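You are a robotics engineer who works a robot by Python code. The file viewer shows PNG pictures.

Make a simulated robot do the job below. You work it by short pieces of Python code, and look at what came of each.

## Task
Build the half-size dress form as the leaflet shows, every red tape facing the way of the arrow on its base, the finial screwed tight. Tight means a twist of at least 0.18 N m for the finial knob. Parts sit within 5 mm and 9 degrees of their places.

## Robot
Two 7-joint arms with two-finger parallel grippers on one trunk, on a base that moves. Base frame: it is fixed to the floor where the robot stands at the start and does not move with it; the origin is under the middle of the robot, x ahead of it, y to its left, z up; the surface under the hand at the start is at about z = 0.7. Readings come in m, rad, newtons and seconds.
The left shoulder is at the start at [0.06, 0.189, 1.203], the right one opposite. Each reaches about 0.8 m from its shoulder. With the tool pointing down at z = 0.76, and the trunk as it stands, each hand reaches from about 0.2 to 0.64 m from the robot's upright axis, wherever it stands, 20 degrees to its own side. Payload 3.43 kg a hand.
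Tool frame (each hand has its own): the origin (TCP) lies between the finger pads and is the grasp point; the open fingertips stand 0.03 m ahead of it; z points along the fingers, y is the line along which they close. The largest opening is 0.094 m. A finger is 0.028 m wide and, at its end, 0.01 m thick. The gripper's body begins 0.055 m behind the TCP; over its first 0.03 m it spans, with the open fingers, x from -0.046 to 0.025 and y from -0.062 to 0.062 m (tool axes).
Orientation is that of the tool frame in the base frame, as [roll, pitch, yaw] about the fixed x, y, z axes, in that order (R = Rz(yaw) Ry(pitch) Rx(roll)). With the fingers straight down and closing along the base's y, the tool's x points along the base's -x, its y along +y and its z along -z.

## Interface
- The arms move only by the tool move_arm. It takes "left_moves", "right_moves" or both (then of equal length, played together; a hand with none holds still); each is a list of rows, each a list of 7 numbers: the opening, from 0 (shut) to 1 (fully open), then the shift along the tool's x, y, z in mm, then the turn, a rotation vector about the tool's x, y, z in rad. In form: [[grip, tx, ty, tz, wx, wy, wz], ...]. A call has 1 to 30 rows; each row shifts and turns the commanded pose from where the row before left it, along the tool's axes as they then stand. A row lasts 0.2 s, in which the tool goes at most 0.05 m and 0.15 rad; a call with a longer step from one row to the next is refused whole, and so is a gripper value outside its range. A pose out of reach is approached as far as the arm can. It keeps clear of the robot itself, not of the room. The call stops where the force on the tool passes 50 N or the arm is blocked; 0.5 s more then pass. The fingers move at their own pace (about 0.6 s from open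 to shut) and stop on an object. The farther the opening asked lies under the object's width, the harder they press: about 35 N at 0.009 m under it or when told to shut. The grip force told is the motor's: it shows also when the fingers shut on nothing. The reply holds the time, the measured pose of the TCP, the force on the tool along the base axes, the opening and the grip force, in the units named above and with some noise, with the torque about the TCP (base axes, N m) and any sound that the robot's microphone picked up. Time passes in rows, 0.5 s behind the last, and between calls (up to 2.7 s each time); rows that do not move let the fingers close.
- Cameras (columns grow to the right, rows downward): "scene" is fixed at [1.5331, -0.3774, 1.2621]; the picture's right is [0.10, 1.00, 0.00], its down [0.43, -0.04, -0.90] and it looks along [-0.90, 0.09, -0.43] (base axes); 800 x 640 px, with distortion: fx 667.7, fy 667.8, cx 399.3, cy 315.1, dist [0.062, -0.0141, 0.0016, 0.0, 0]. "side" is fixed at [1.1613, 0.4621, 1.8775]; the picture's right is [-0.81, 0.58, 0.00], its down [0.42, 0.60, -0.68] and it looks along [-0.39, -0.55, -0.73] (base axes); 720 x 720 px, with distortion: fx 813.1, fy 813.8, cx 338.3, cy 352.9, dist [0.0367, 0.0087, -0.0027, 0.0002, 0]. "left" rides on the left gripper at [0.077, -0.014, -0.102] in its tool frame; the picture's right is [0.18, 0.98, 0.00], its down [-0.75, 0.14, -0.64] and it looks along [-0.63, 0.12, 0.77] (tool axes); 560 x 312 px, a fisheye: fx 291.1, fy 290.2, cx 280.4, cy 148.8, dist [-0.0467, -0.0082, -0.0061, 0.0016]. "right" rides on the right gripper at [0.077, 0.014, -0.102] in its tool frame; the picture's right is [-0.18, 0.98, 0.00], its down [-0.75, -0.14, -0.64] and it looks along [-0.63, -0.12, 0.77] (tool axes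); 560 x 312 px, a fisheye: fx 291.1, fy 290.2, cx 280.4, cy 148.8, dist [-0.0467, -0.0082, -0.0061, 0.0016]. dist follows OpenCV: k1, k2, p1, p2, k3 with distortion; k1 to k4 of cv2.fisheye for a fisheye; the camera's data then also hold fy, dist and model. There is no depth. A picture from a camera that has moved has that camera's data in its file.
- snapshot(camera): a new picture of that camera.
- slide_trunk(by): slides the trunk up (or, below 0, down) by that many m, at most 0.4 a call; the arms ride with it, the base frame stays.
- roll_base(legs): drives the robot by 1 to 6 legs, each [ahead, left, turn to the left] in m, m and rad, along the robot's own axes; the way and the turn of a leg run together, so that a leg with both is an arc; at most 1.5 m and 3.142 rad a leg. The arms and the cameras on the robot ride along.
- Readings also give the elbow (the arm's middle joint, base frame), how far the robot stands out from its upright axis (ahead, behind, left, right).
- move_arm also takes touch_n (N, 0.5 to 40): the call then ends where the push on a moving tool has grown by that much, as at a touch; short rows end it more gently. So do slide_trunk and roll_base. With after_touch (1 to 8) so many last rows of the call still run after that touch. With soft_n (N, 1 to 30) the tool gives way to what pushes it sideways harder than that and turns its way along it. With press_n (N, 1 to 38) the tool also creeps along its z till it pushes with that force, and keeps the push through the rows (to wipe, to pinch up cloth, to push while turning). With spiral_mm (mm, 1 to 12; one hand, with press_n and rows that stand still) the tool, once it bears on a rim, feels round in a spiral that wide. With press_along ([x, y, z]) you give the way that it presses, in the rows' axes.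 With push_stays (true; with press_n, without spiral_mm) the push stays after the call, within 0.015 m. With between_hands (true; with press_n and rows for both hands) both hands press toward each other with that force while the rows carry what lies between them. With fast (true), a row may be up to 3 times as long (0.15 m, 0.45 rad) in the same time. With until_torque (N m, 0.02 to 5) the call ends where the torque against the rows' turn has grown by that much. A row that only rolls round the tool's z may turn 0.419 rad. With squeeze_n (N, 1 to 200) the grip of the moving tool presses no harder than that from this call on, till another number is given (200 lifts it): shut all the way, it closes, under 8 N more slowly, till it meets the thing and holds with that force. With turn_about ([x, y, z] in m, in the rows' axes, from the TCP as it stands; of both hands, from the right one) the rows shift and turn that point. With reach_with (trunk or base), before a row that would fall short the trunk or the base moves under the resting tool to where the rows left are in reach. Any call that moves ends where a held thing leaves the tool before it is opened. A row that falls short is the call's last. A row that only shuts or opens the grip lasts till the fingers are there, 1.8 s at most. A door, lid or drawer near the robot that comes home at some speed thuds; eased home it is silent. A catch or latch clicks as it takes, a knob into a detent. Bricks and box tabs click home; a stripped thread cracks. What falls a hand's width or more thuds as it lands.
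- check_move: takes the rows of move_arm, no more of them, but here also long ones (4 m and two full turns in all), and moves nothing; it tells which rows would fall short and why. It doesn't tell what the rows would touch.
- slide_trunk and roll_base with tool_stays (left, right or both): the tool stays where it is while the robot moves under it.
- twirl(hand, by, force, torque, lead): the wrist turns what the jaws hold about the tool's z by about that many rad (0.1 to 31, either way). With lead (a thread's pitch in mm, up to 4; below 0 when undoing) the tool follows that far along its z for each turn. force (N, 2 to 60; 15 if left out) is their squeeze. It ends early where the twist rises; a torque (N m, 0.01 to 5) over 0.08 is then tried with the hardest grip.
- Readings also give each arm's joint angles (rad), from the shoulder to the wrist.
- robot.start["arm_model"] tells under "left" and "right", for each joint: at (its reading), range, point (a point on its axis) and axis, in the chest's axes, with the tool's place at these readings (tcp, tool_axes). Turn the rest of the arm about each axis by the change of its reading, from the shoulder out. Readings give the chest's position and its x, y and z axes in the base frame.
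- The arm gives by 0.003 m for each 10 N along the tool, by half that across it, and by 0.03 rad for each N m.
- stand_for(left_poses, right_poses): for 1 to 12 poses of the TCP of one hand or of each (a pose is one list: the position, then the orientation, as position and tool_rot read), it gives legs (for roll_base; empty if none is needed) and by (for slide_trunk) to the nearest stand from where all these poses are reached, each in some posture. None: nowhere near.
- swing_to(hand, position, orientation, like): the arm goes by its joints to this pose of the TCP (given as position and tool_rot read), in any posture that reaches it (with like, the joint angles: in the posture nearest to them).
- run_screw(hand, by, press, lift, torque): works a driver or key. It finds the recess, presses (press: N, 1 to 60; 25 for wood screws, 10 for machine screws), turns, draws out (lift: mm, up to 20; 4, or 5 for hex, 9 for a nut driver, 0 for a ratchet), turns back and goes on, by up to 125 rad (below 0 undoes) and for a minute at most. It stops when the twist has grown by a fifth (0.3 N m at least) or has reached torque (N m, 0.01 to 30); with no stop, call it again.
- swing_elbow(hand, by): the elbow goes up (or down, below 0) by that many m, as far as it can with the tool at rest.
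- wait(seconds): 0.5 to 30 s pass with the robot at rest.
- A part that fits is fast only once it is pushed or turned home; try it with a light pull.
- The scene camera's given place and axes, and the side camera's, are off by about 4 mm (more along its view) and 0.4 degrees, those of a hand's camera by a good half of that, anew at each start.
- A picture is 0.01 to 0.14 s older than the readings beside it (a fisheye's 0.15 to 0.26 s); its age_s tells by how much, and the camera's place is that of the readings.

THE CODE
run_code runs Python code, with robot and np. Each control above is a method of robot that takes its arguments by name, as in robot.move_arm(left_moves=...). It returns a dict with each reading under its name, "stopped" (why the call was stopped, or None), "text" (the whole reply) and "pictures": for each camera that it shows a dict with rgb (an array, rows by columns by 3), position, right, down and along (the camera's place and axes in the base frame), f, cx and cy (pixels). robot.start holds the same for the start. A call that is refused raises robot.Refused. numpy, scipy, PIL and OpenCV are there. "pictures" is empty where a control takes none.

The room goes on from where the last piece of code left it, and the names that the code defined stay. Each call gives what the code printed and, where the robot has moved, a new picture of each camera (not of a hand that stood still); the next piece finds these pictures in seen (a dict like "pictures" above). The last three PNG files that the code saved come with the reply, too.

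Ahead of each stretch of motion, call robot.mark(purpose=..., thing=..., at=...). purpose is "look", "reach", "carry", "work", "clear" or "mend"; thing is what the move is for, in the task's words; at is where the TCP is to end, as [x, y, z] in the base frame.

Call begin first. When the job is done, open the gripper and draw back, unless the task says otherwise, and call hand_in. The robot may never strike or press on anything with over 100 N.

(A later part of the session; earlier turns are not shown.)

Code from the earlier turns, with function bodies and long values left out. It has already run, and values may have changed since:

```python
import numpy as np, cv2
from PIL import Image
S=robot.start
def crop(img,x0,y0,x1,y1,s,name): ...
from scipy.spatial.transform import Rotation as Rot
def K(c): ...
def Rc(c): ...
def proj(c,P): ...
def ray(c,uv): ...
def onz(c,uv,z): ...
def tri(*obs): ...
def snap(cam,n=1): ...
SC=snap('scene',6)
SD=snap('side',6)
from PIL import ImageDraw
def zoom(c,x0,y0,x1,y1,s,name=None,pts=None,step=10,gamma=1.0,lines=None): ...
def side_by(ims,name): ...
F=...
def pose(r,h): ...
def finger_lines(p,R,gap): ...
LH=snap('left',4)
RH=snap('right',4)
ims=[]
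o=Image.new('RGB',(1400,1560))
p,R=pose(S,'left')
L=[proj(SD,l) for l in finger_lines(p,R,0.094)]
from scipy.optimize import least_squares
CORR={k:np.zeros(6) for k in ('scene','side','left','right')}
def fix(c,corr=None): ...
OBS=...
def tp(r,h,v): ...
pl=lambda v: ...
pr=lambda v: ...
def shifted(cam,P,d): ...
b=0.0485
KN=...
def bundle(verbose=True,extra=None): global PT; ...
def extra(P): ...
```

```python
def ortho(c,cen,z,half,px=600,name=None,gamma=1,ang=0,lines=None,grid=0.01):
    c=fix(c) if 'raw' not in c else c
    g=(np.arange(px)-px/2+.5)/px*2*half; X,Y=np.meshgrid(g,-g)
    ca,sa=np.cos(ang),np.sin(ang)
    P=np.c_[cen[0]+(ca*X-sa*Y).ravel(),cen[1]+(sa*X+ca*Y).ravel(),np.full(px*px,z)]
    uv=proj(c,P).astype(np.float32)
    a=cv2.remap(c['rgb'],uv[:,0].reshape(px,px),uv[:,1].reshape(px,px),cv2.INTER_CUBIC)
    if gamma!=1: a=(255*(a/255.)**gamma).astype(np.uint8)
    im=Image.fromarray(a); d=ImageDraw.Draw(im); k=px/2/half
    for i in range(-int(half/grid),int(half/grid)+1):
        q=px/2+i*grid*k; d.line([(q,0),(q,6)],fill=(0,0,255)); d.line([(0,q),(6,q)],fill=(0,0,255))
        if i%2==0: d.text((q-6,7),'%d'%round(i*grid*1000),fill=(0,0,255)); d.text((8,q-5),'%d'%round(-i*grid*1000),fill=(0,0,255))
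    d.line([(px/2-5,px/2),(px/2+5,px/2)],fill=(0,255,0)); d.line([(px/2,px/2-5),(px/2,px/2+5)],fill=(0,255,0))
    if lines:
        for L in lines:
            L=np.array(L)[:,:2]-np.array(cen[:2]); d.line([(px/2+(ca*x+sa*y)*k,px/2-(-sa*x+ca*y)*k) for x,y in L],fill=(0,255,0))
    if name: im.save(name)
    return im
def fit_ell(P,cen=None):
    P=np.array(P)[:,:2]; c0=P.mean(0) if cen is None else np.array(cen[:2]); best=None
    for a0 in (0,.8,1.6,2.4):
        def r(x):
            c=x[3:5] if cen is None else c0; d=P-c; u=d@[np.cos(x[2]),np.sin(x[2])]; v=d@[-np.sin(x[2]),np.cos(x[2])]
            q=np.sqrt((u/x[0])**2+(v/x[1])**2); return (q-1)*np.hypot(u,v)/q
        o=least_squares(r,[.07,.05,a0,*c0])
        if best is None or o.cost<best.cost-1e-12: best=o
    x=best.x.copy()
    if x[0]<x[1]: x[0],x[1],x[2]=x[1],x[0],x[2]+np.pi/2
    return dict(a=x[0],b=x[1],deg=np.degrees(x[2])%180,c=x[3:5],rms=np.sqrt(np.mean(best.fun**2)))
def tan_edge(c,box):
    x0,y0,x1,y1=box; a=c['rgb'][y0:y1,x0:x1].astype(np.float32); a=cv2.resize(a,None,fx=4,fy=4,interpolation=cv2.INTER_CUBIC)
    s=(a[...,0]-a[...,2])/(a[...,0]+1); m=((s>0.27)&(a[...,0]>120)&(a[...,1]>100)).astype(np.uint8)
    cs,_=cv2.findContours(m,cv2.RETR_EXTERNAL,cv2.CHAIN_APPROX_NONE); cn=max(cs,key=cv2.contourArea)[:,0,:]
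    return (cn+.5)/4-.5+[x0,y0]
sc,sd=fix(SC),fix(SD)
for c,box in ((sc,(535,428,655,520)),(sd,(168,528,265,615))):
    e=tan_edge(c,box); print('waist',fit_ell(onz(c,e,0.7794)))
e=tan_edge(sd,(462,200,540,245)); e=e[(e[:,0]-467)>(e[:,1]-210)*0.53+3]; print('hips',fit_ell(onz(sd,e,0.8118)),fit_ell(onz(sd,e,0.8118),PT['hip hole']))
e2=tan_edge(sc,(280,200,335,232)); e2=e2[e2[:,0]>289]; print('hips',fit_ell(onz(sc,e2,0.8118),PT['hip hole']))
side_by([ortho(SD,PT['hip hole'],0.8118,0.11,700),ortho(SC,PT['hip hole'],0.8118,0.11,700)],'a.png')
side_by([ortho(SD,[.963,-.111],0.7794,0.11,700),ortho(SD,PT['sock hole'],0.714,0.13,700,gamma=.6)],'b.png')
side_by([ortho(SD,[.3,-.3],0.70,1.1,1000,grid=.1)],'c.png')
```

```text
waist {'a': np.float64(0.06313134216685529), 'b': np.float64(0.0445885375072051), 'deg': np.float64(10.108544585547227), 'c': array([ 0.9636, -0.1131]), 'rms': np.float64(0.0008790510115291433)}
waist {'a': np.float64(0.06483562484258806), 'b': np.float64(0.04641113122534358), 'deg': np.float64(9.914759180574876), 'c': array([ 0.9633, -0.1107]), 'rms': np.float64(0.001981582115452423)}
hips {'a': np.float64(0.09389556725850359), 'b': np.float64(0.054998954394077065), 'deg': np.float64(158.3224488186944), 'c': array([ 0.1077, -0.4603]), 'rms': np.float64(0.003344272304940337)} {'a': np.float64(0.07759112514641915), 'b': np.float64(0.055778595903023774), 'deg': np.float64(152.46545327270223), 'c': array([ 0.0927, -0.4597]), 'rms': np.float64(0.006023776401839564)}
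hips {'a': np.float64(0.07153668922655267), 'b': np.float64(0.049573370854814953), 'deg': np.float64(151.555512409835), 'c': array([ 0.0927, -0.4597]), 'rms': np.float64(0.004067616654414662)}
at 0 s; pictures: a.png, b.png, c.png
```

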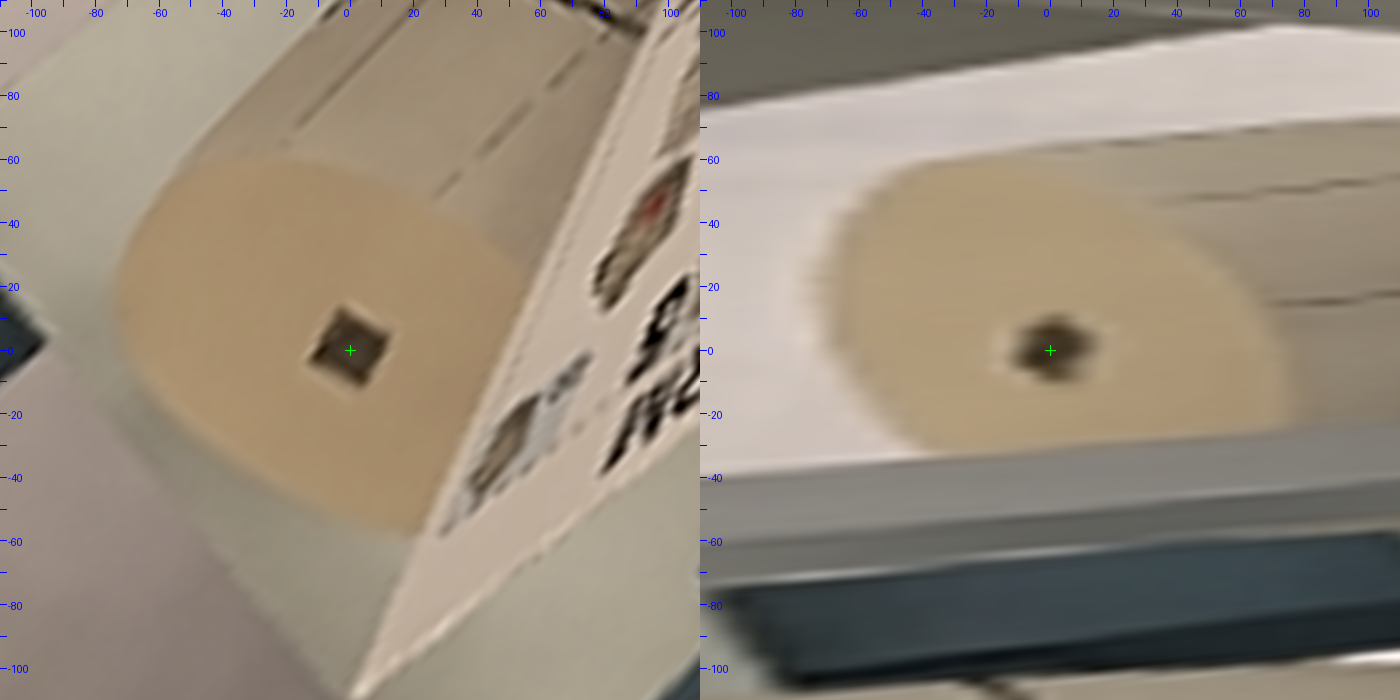

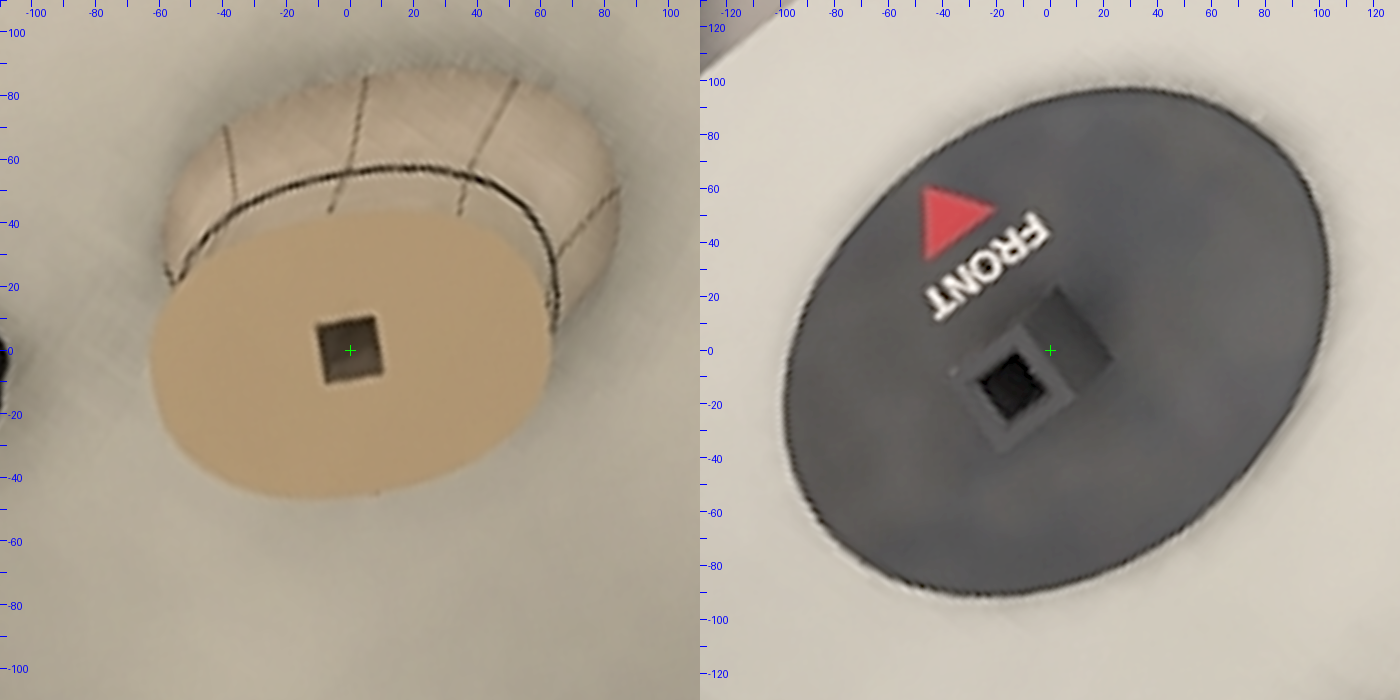

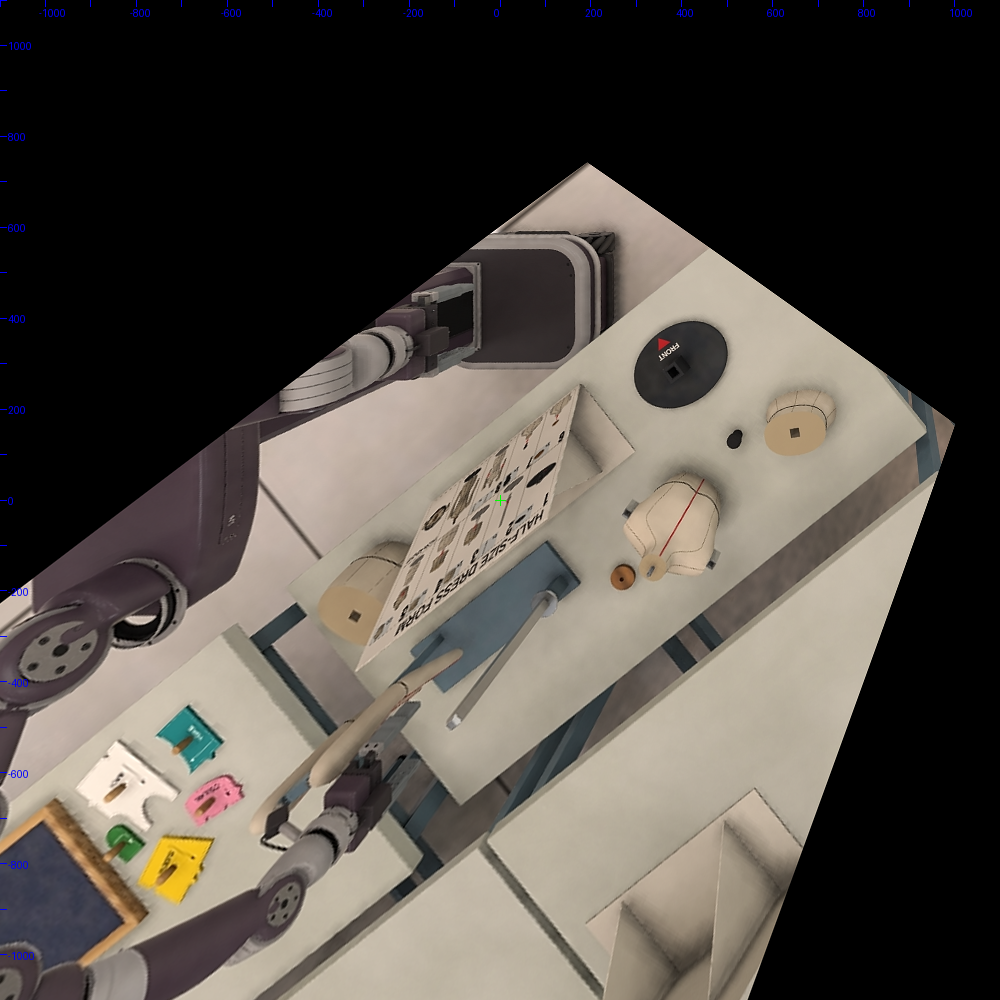

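```python
zoom(SD,490,380,720,720,3.5,'a.png',gamma=.7,step=20)
a39=np.radians(39.0); Wn=np.array([np.sin(a39),-np.cos(a39),0]); Wu=np.array([np.cos(a39),np.sin(a39),0])
RW=np.array([Wn,Wu,[0,0,1]]).T   # W -> base
toW=lambda p:np.array(p)@RW
fromW=lambda p:np.array(p,float)@RW.T
for k in ('sock hole','pole top','hip hole','stud top','cap hole','finial ball','lf TL','lf TR','lf foot','rack c1','rack c2','rack c3','chest sockL','chest sockR'): print(k,toW(PT[k]))
for uv in [(559,211),(310,170),(42,681),(484,719),(486,474),(517,314.5),(570,170),(314,130)]: print('tbl',toW(onz(sd,uv,0.70)))
lh=fix(LH)
print('leg foot',toW(onz(lh,(277,62),0.0)), 'corner',toW(onz(lh,(308,186),0.70)))
for z in (0.05,0.15,0.2,0.25,0.3): print(z,[onz(sd,uv,z)[:2] for uv in [(512,520),(520,490),(600,615),(630,612),(606,652),(510,552),(600,422)]])
zoom(SD,520,150,640,300,6,'b.png',gamma=.7)
```

```text
sock hole [0.441  0.5449 0.7477]
pole top [0.6461 0.042  1.0004]
hip hole [ 0.4156 -0.2173  0.8118]
stud top [0.6844 0.3784 0.9191]
cap hole [0.7232 0.1518 0.7112]
finial ball [0.6392 0.5411 0.7266]
lf TL [0.4843 0.3456 0.9651]
lf TR [ 0.4826 -0.0739  0.9646]
lf foot [0.5243 0.344  0.7014]
rack c1 [0.6736 0.0711 0.7087]
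rack c2 [0.5567 0.071  0.7086]
rack c3 [ 0.6711 -0.3073  0.7087]
chest sockL [0.5939 0.3461 0.8287]
chest sockR [0.7754 0.411  0.8293]
tbl [ 0.2783 -0.4415  0.7   ]
tbl [ 0.8895 -0.4428  0.7   ]
tbl [0.8934 0.8663 0.7   ]
tbl [0.2771 0.7504 0.7   ]
tbl [0.3333 0.3434 0.7   ]
tbl [ 0.3299 -0.0677  0.7   ]
tbl [ 0.2673 -0.6155  0.7   ]
tbl [ 0.9314 -0.6183  0.7   ]
leg foot [0.3389 0.8206 0.    ] corner [0.2712 0.8454 0.7   ]
0.05 [array([ 0.1423, -0.178 ]), array([ 0.0612, -0.232 ]), array([0.1531, 0.1271]), array([0.0899, 0.1624]), array([0.2093, 0.195 ]), array([ 0.2105, -0.1143]), array([-0.2843, -0.2664])]
0.15 [array([ 0.1979, -0.1429]), array([ 0.1212, -0.1941]), array([0.2082, 0.1454]), array([0.1484, 0.1788]), array([0.2613, 0.2096]), array([ 0.2624, -0.0828]), array([-0.2053, -0.2265])]
0.2 [array([ 0.2257, -0.1254]), array([ 0.1513, -0.1751]), array([0.2357, 0.1546]), array([0.1776, 0.187 ]), array([0.2873, 0.217 ]), array([ 0.2883, -0.067 ]), array([-0.1659, -0.2066])]
0.25 [array([ 0.2535, -0.1079]), array([ 0.1813, -0.1561]), array([0.2632, 0.1637]), array([0.2069, 0.1952]), array([0.3133, 0.2243]), array([ 0.3143, -0.0512]), array([-0.1264, -0.1867])]
0.3 [array([ 0.2814, -0.0904]), array([ 0.2113, -0.1371]), array([0.2907, 0.1729]), array([0.2361, 0.2034]), array([0.3393, 0.2316]), array([ 0.3402, -0.0354]), array([-0.0869, -0.1667])]
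at 0 s; pictures: a.png, b.png
```

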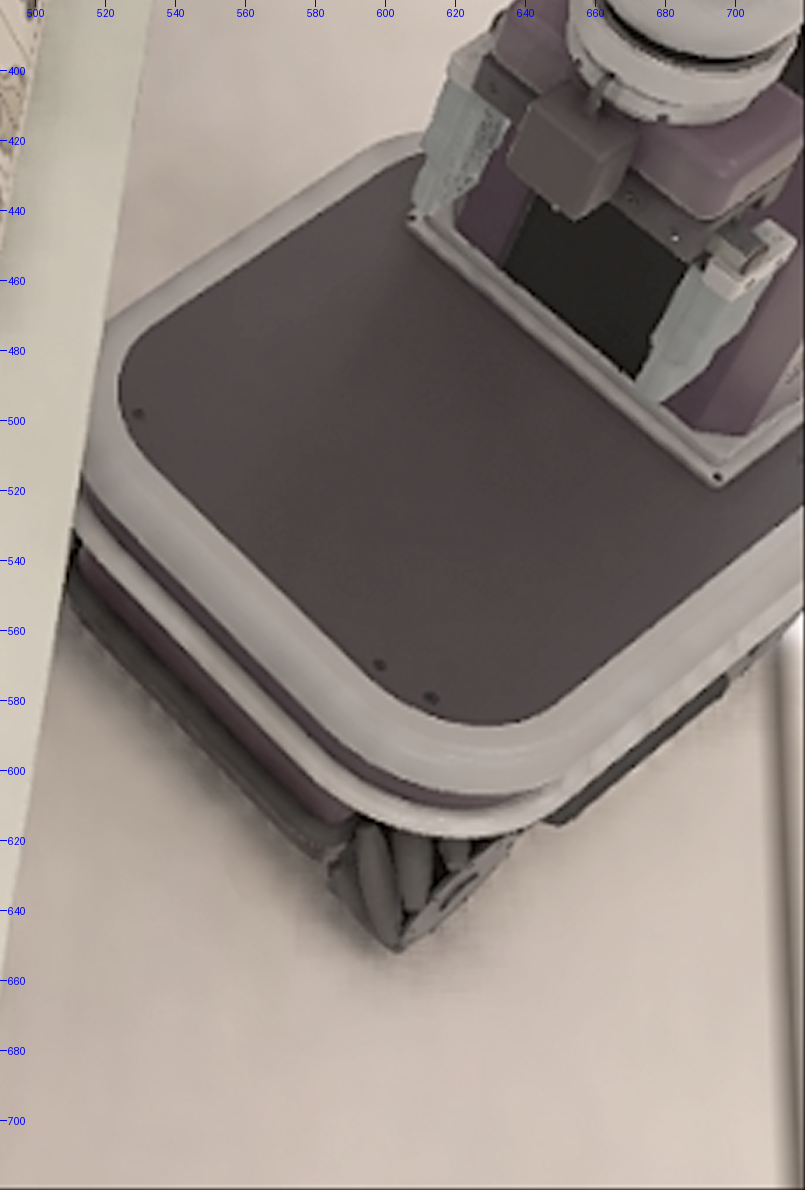

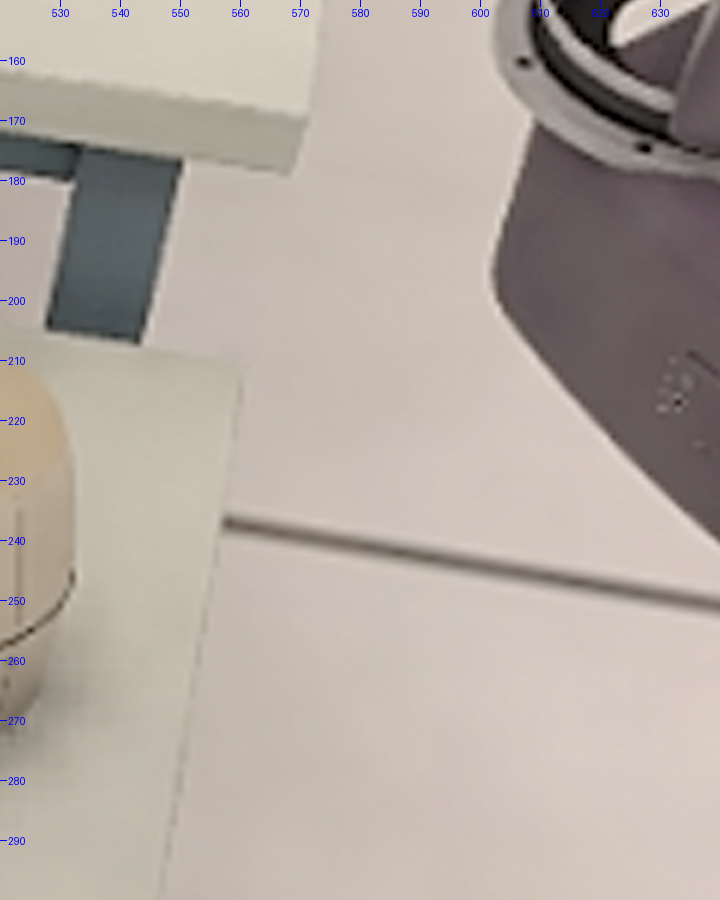

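```python
from scipy.interpolate import CubicSpline, PchipInterpolator
from scipy.spatial.transform import Slerp
AM=S['arm_model']; ST=S
def Rz(d): return Rot.from_euler('z',d,degrees=True).as_matrix()
def Ry(d): return Rot.from_euler('y',d,degrees=True).as_matrix()
def Rx(d): return Rot.from_euler('x',d,degrees=True).as_matrix()
DOWN=np.diag([-1.,1,-1])
def RT(yawW,tilt=0):
    "tool orientation in base; yawW: W-heading opposite to the camera side; tilt: fingers lean toward that heading"
    return RW@Rz(yawW)@Ry(-tilt)@DOWN
def fk(h,q,full=False):
    m=AM[h]; R=np.eye(3); t=np.zeros(3); pts=[]
    for i in range(7):
        a=np.array(m['axis'][i]); a/=np.linalg.norm(a); p=np.array(m['point'][i]); pts.append(R@p+t)
        Ri=Rot.from_rotvec(a*(q[i]-m['at'][i])).as_matrix(); t=R@(p-Ri@p)+t; R=R@Ri
    P=R@np.array(m['tcp'])+t; Rt=R@np.array(m['tool_axes']).T
    return (P,Rt,np.array(pts)) if full else (P,Rt)
def chest_of(standW,zc): # stand (X,Y,heading deg) in W
    return fromW([standW[0],standW[1],zc]),RW@Rz(standW[2])
def ik(h,p,R,ch,q0):
    c,Cr=ch; pl_=Cr.T@(p-c); Rl=Cr.T@R; rg=np.array(AM[h]['range']); q0=np.clip(q0,rg[:,0]+1e-3,rg[:,1]-1e-3)
    def r(q):
        P,Rt=fk(h,q); return np.r_[(P-pl_)*10,Rot.from_matrix(Rl.T@Rt).as_rotvec(),(q-q0)*0.004]
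    o=least_squares(r,q0,bounds=(rg[:,0],rg[:,1]),max_nfev=60)
    P,Rt,pts=fk(h,o.x,True)
    return o.x,np.linalg.norm(o.fun[:3])/10,np.linalg.norm(o.fun[3:6]),pts@Cr.T+c
def upd(r,show=True):
    global ST
    if 'left_position' in r or 'right_position' in r: ST={**ST,**{k:v for k,v in r.items() if k!='pictures'}}
    if show:
        print('stopped:',r.get('stopped'))
        for l in r['text'].split('\n'):
            if not any(l.startswith(k) for k in ('left_','right_','chest','stands','trunk travel','robot x','time')): print('  |',l)
        for h in ('left','right'):
            if h+'_position' in r:
                p,R=pose(r,h); z=toW(R[:,2]); x=toW(R[:,0])
                print(h,'W',toW(p),'z',z.round(3),'x',x.round(3),'F',toW(r[h+'_ft_force']).round(1),'T',toW(r[h+'_ft_torque']).round(2),'gap',r[h+'_finger_gap'],'gf',r[h+'_finger_force'],'q',r[h+'_joint angles'])
        b=ST['robot x, y, heading']; print('stand W',toW([b[0],b[1],0])[:2],round(np.degrees(b[2])+51,2),'chest z',ST['chest position'][2],'t',r.get('time'))
    return r
GRIP={'left':1.0,'right':1.0}
def dense(h,way,start=None,n=400):
    "way: list of (pos base, R, grip); smooth curve through them, by waypoint index"
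    p0,R0=pose(ST,h) if start is None else start
    P=np.array([p0]+[w[0] for w in way]); Rs=[R0]+[w[1] for w in way]; G=[GRIP[h]]+[w[2] for w in way]
    return P,Rs,G
def make_rows(ways,v=0.04,w=0.13,starts=None,ease=True,nmin=2):
    hs=list(ways); D={h:dense(h,ways[h],None if starts is None else starts[h]) for h in hs}; m=len(ways[hs[0]])
    seg=np.zeros(m)
    for h in hs:
        P,Rs,G=D[h]
        for i in range(m): seg[i]=max(seg[i],np.linalg.norm(P[i+1]-P[i])/v,Rot.from_matrix(Rs[i].T@Rs[i+1]).magnitude()/w,0.3)
    s=np.r_[0,np.cumsum(seg)]; ss=np.linspace(0,s[-1],600); C={}; cost=np.zeros(599)
    for h in hs:
        P,Rs,G=D[h]; f=PchipInterpolator(s,P); sl=Slerp(s,Rot.from_matrix(np.array(Rs))); C[h]=(f,sl,G)
        rr=sl(np.clip(ss,0,s[-1])); cost=np.maximum(cost,np.maximum(np.linalg.norm(np.diff(f(ss),axis=0),axis=1)/v,(rr[:-1].inv()*rr[1:]).magnitude()/w))
    cum=np.r_[0,np.cumsum(cost+1e-9)]; n=max(nmin,int(np.ceil(cum[-1]+(1.4 if ease else 0))))
    wt=np.ones(n)
    if ease and n>=4: wt[0]=.55; wt[-1]=.3; wt[-2]=.75
    tt=np.clip(np.interp(np.cumsum(wt)/wt.sum()*cum[-1],cum,ss),0,s[-1]); out={}; poses={}
    for h in hs:
        f,sl,G=C[h]; p,R=D[h][0][0],D[h][1][0]; rows=[]; poses[h]=[]
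        for t in tt:
            p1=f(t); R1=sl(t).as_matrix()
            rows.append([float(np.clip(np.interp(t,s,G),0,1)),*(R.T@(p1-p)*1000).tolist(),*Rot.from_matrix(R.T@R1).as_rotvec().tolist()]); p,R=p1,R1; poses[h].append((p,R))
        out[h]=rows
    return out,poses
def run_rows(rows,show=True,**kw):
    n=len(next(iter(rows.values()))); k=int(np.ceil(n/30)); b=np.linspace(0,n,k+1).astype(int)
    for i in range(k):
        r=robot.move_arm(**{h+'_moves':rows[h][b[i]:b[i+1]] for h in rows},**kw); upd(r,show and (i==k-1 or bool(r['stopped'])))
        for h in rows: GRIP[h]=rows[h][b[i+1]-1][0]
        if r['stopped']: break
    return r
def go(ways,v=0.04,w=0.13,check=True,ease=True,show=True,**kw):
    rows,_=make_rows(ways,v,w,ease=ease)
    return run_rows(rows,show,**kw)
def chk(rows): print(len(next(iter(rows.values()))),'rows:',robot.check_move(**{h+'_moves':rows[h][:30] for h in rows})['text'])
Wp=lambda *a:fromW(a)
pole=toW(PT['pole top'])
Rg=RT(0,35); g=Wp(pole[0],pole[1],0.972); pre=g-Rg[:,2]*0.085
p0,R0=pose(ST,'right')
way1=[(p0+Wp(0.008,0.005,0.05),R0,1),(Wp(0.63,-0.05,1.065),RT(25,15),.8),(pre,Rg,.6)]
rows,ps=make_rows({'right':way1}); chk(rows)
sock=toW(PT['sock hole'])
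allw=way1+[(g,Rg,.6),(g+[0,0,.08],Rg,0),(Wp(0.575,0.28,1.15),RT(45,35),0),(Wp(0.53,0.45,1.14),RT(75,35),0),(Wp(sock[0],sock[1],1.04),RT(88.7,35),0),(Wp(sock[0],sock[1],0.96),RT(88.7,35),0)]
ch=(np.array(S['chest position']),np.array(S['chest axes']).T); q=np.array(S['right_joint angles'])
for p,R,_ in allw:
    q,e,ea,pts=ik('right',p,R,ch,q); print(toW(p),q.round(2),round(e,4),round(ea,3))
rows,ps=make_rows({'right':allw},v=.08,w=.3); chk(rows)
```

```text
11 rows: every row is in reach
[ 0.6487 -0.14    0.9848] [ 1.04  0.71  0.39  1.3  -0.    0.75 -1.04] 0.0 0.0
[ 0.63  -0.05   1.065] [ 0.89  0.34  0.45  1.62  0.23  0.51 -0.62] 0.0 0.0
[0.5973 0.042  1.0416] [ 0.52  0.29  0.46  1.99  0.86 -0.28 -0.53] 0.0 0.0
[0.6461 0.042  0.972 ] [ 0.57  0.53  0.56  1.7   0.66 -0.3  -0.38] 0.0 0.0
[0.6461 0.042  1.052 ] [ 0.57  0.49  0.2   1.95  1.1  -0.2  -0.83] 0.0 0.0
[0.575 0.28  1.15 ] [ 0.17  0.48  0.01  1.78  0.15  0.26 -0.2 ] 0.0 0.0
[0.53 0.45 1.14] [-0.02  0.87 -0.09  1.25  0.41  0.59 -0.68] 0.0 0.0
[0.441  0.5449 1.04  ] [-0.21  1.19 -0.1   0.97  0.47  0.57 -0.78] 0.0 0.0
[0.441  0.5449 0.96  ] [-0.21  1.34 -0.06  0.89  0.57  0.48 -0.89] 0.0 0.0
17 rows: every row is in reach
at 0 s; pictures: scene, side
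```

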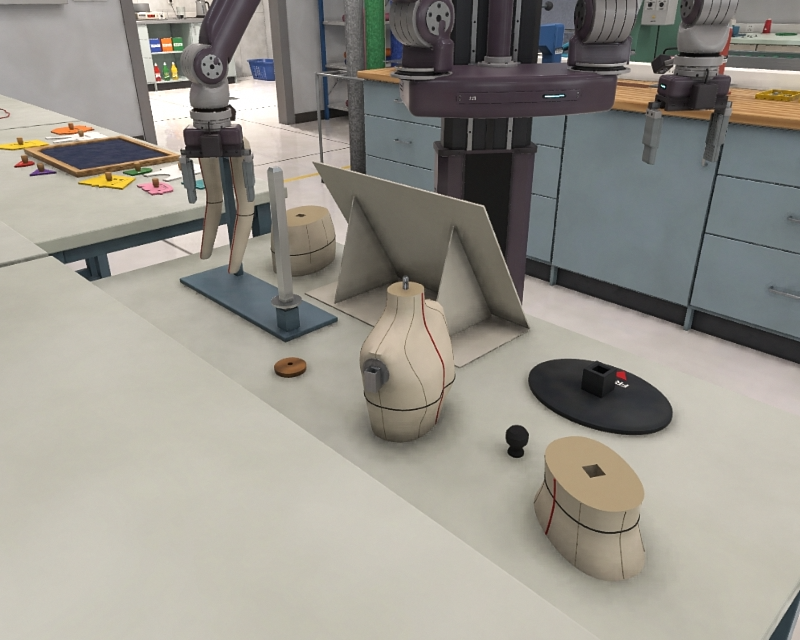

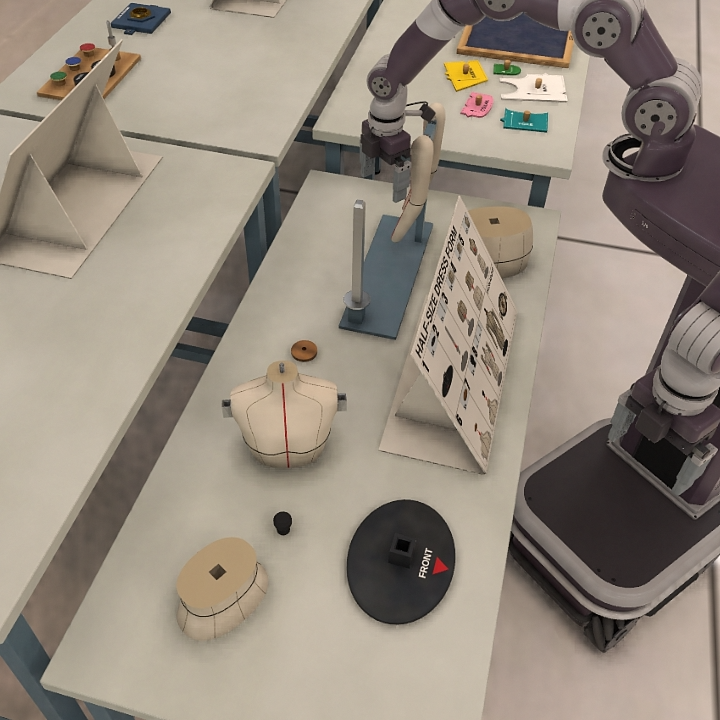

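```python
robot.mark(purpose='reach',thing='pole',at=g.tolist())
r=go({'right':way1})
SC1=snap('scene',3); SD1=snap('side',3); RH1=snap('right',2)
for c,n in ((SC1,'scene'),(SD1,'side'),(RH1,'right')): c['name']=n
ST1=dict(ST)
def boxlines(cen,hw,z0,z1,yaw):
    c=np.array([[1,1],[1,-1],[-1,-1],[-1,1],[1,1]])*hw; c=np.c_[c,np.zeros(5)]@Rz(yaw).T+[cen[0],cen[1],0]
    return [c+[0,0,z0],c+[0,0,z1]]+[np.linspace(q+[0,0,z0],q+[0,0,z1],8) for q in c[:4]]
def pl2(c,L): c=fix(c); return [proj(c,l) for l in L]
L=boxlines(PT['pole top'],.008,.764,1.0,39)
zoom(RH1,0,0,560,312,2.5,'a.png',lines=pl2(RH1,L),step=20)
p,R=pose(ST,'right'); L+=finger_lines(p,R,ST['right_finger_gap'])
side_by([zoom(SC1,170,90,330,250,5,lines=pl2(SC1,L)),zoom(SD1,330,90,470,250,5,lines=pl2(SD1,L))],'b.png')
```

```text
stopped: None
  | right joints allow a turn about the tool's z of: [1.745, -5.76]
left W [0.1399 0.4772 1.0239] z [-0.001 -0.    -1.   ] x [-0.629 -0.778  0.001] F [ 0.4 -0.  -0.2] T [-0.04  0.01 -0.03] gap 0.094 gf 0.0 q [0.009, 0.553, 0.18, 1.806, -0.002, 0.602, -0.007]
right W [0.5965 0.0408 1.0435] z [ 0.574 -0.005 -0.818] x [-0.818  0.001 -0.575] F [-0.8  0.6 -0.1] T [-0.03 -0.02 -0.01] gap 0.0563 gf 0.0 q [0.522, -0.316, 1.431, 1.304, -0.99, 0.251, 1.283]
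stand W [0.001  0.0007] 50.89 chest z 1.2022 t 3.7
at 4 s; pictures: scene, right, side, a.png, b.png
```

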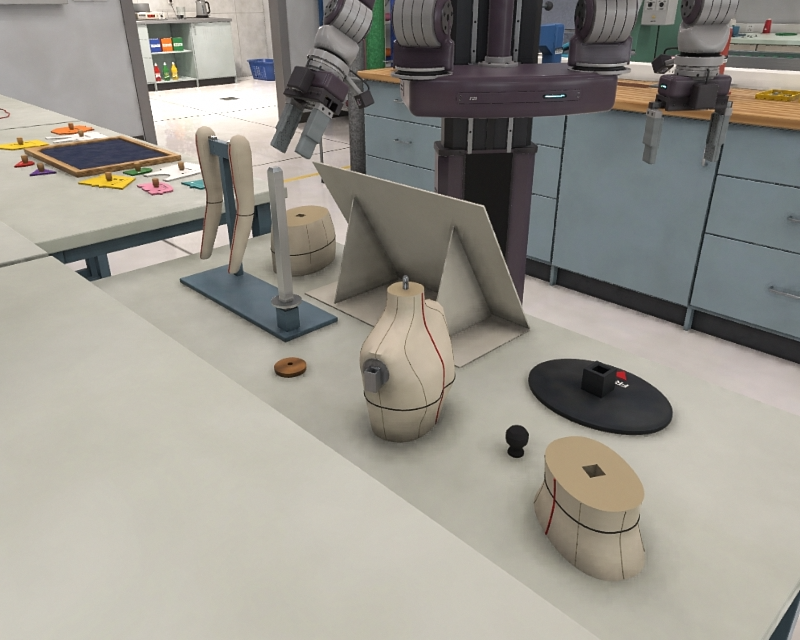

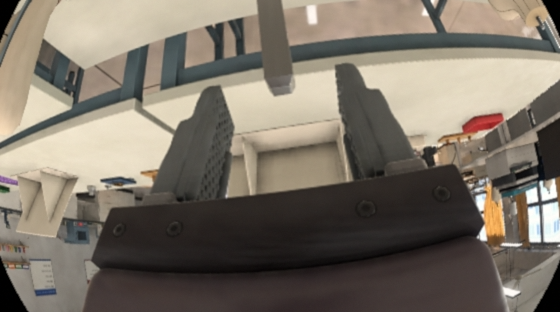

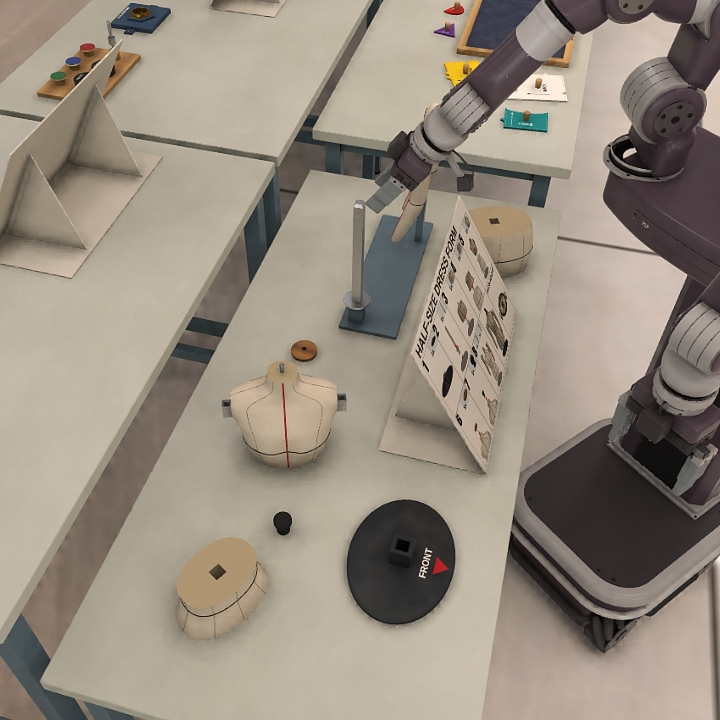

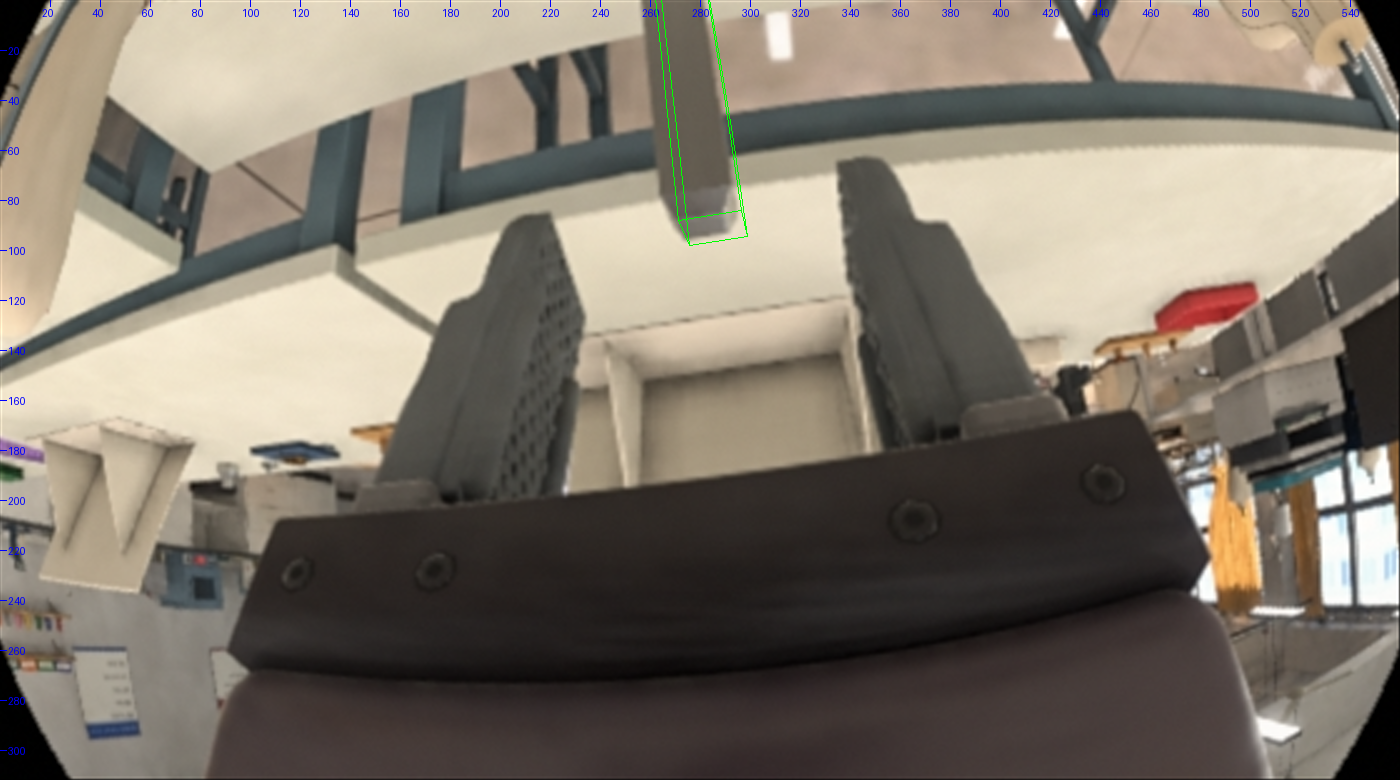

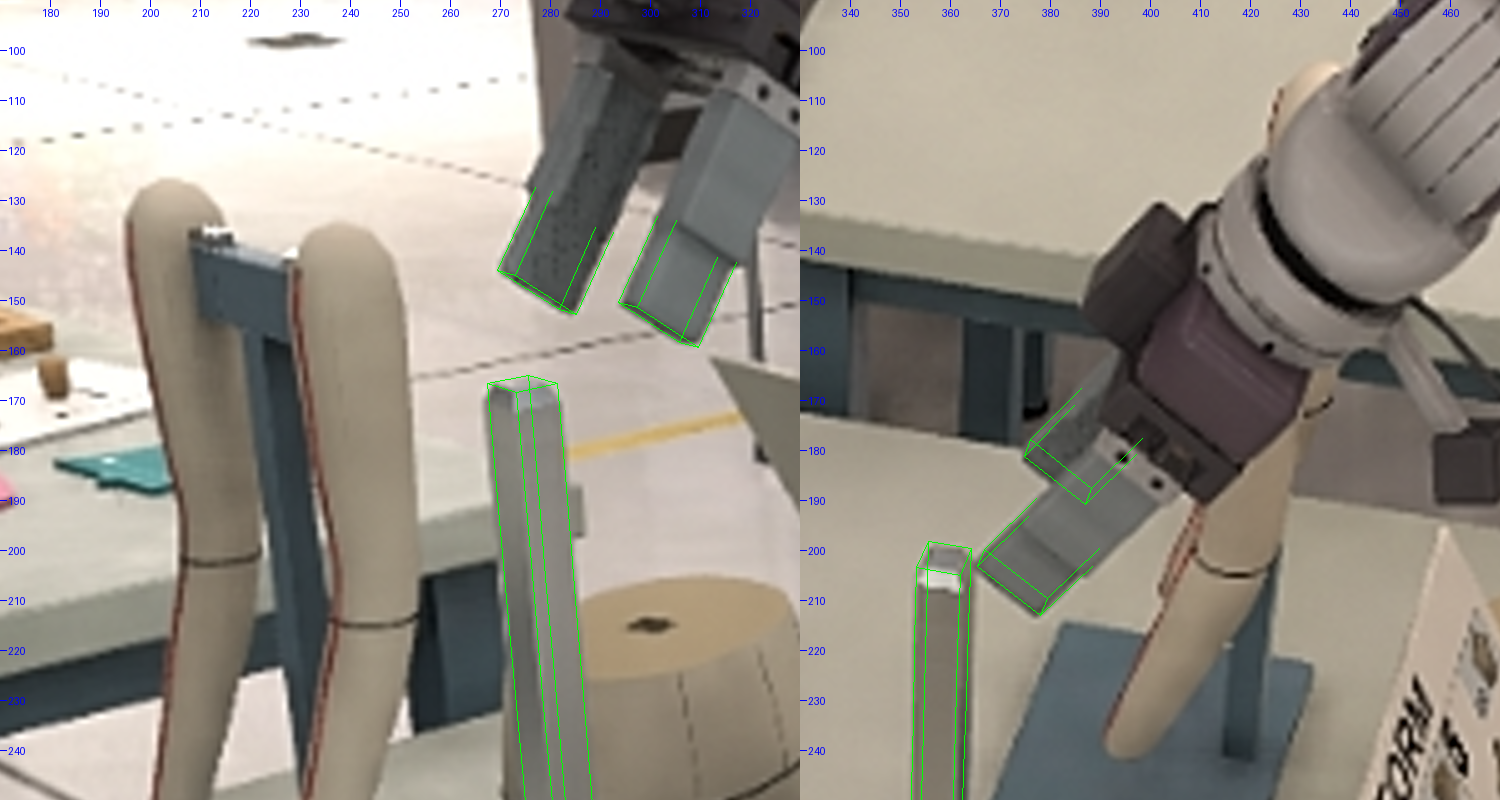

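```python
pr=lambda v:tp(ST1,'right',v); b=0.0563/2+0.0015
KN+=[(RH1,pr([.014,-b,.03]),(219.7,85.5),1.5),(RH1,pr([-.014,-b,.03]),(233.5,125),2),(RH1,pr([.014,b,.03]),(334.5,64),1.5)]
for cam in (SC1,SD1):
    for y in (-.033,.033): P=pr([0,y,.03]); KN.append((cam,P,proj(fix(cam),P)[0]+[0,-.2],0.5))
OBS+=[(RH1,'pole top',(282.3,90),1.0),(RH1,'stud top',(545.5,26),1.5)]
bundle(extra=extra)
pole=toW(PT['pole top']); sock=toW(PT['sock hole']); print(pole,toW(PT['collar']),sock)
g=Wp(pole[0],pole[1],0.972)
robot.mark(purpose='reach',thing='pole',at=g.tolist())
r=go({'right':[(g,Rg,.45)]},v=.03,show=False)
r=upd(robot.move_arm(right_moves=[[0,0,0,0,0,0,0]])); GRIP['right']=0
```

```text
scene [-0.0018  0.0048  0.0046  0.0024  0.0001 -0.0028]
side [ 0.002  -0.0008  0.0006 -0.0002 -0.0048  0.0011]
left [-0.0021  0.0008  0.0019  0.0022 -0.0027  0.0011]
right [-0.0005  0.0016  0.0028  0.002   0.0003 -0.0008]
  big right stud top [-3.0176  2.093 ]
rms 0.44868605910892934
[0.6454 0.0395 0.9991] [0.6457 0.0414 0.7637] [0.4409 0.5448 0.7475]
stopped: None
  | right joints allow a turn about the tool's z of: [1.92, -5.934]
left W [0.14   0.4771 1.0239] z [-0.001 -0.    -1.   ] x [-0.629 -0.778  0.001] F [0.3 0.3 0.7] T [0.03 0.01 0.02] gap 0.094 gf 0.0 q [0.009, 0.553, 0.182, 1.806, -0.002, 0.6, -0.007]
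right W [0.6433 0.0407 0.9712] z [ 0.571  0.004 -0.821] x [-0.821 -0.    -0.571] F [ 0.8 -0.9  0.9] T [ 0.01 -0.01 -0.01] gap 0.022 gf 35.2 q [0.578, 0.023, 1.524, 0.929, -1.143, 0.19, 1.395]
stand W [0.001  0.0007] 50.89 chest z 1.2026 t 6.4
at 6 s; pictures: scene, right, side
```

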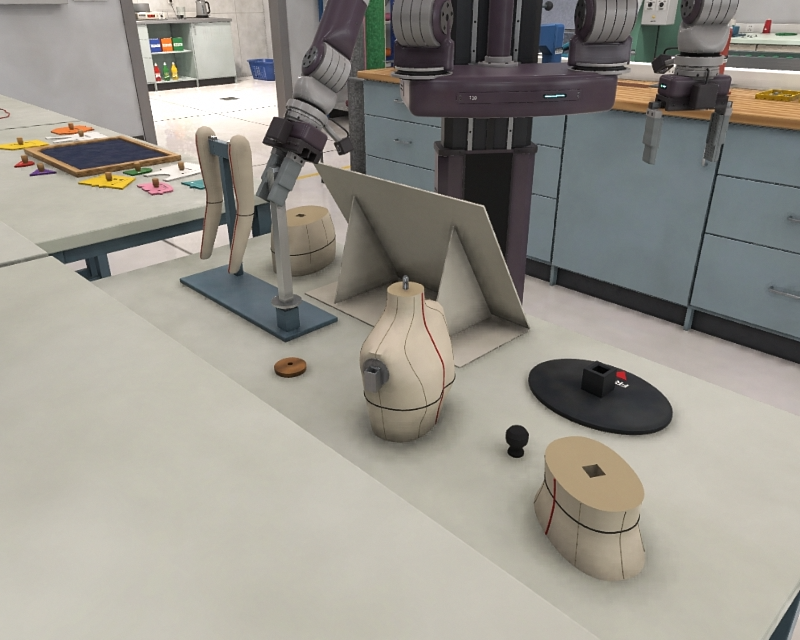

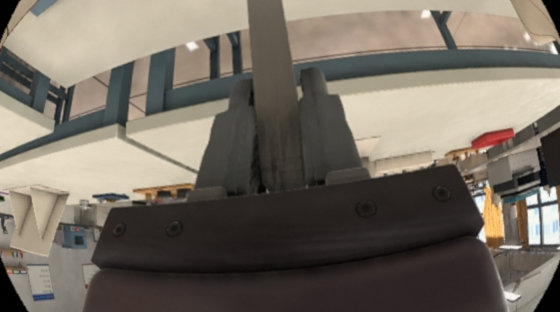

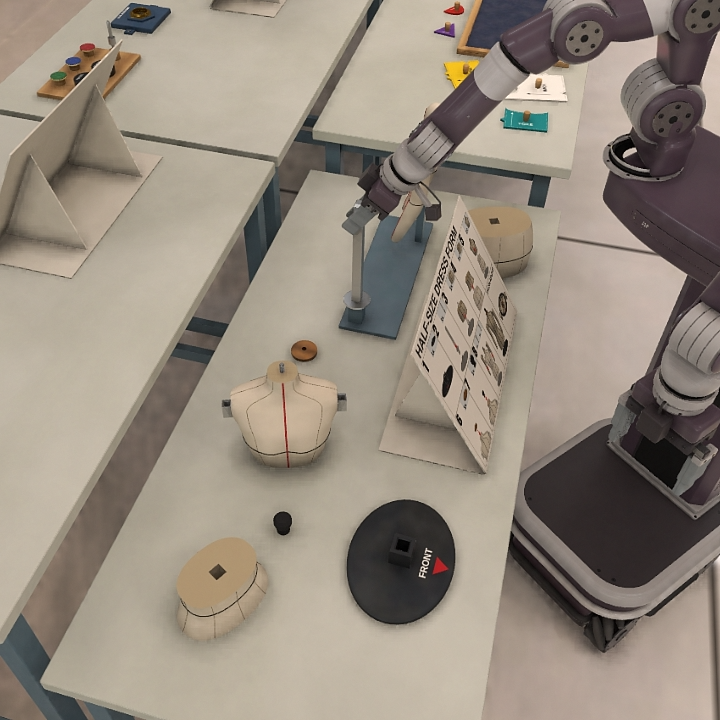

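```python
def snapn(cam,n=2):
    c=snap(cam,n); c['name']=cam; return c
RH2=snapn('right',3); SC2=snapn('scene',3); SD2=snapn('side',3)
zoom(RH2,180,0,380,210,6,'a.png',gamma=.6)
side_by([zoom(SC2,245,135,325,215,9,gamma=.8),zoom(SD2,330,175,400,255,9,gamma=.8)],'b.png')
side_by([zoom(RH1,140,60,250,210,6,gamma=.55),zoom(LH,330,80,470,220,6,gamma=.55)],'c.png')
r=upd(robot.wait(seconds=0.5))
```

```text
stopped: None
left W [0.1401 0.4772 1.0239] z [-0.001 -0.    -1.   ] x [-0.629 -0.778  0.001] F [-1.   0.5 -0.3] T [ 0.03  0.02 -0.01] gap 0.094 gf 0.1 q [0.009, 0.553, 0.182, 1.806, -0.002, 0.6, -0.007]
right W [0.6443 0.0401 0.9713] z [ 0.571  0.004 -0.821] x [-0.821 -0.    -0.571] F [ 0.7  1.  -0.1] T [-0.   -0.11 -0.01] gap 0.022 gf 34.9 q [0.578, 0.023, 1.52, 0.93, -1.141, 0.188, 1.393]
stand W [0.001  0.0007] 50.89 chest z 1.2026 t 6.9
at 7 s; pictures: scene, side, a.png, b.png, c.png
```

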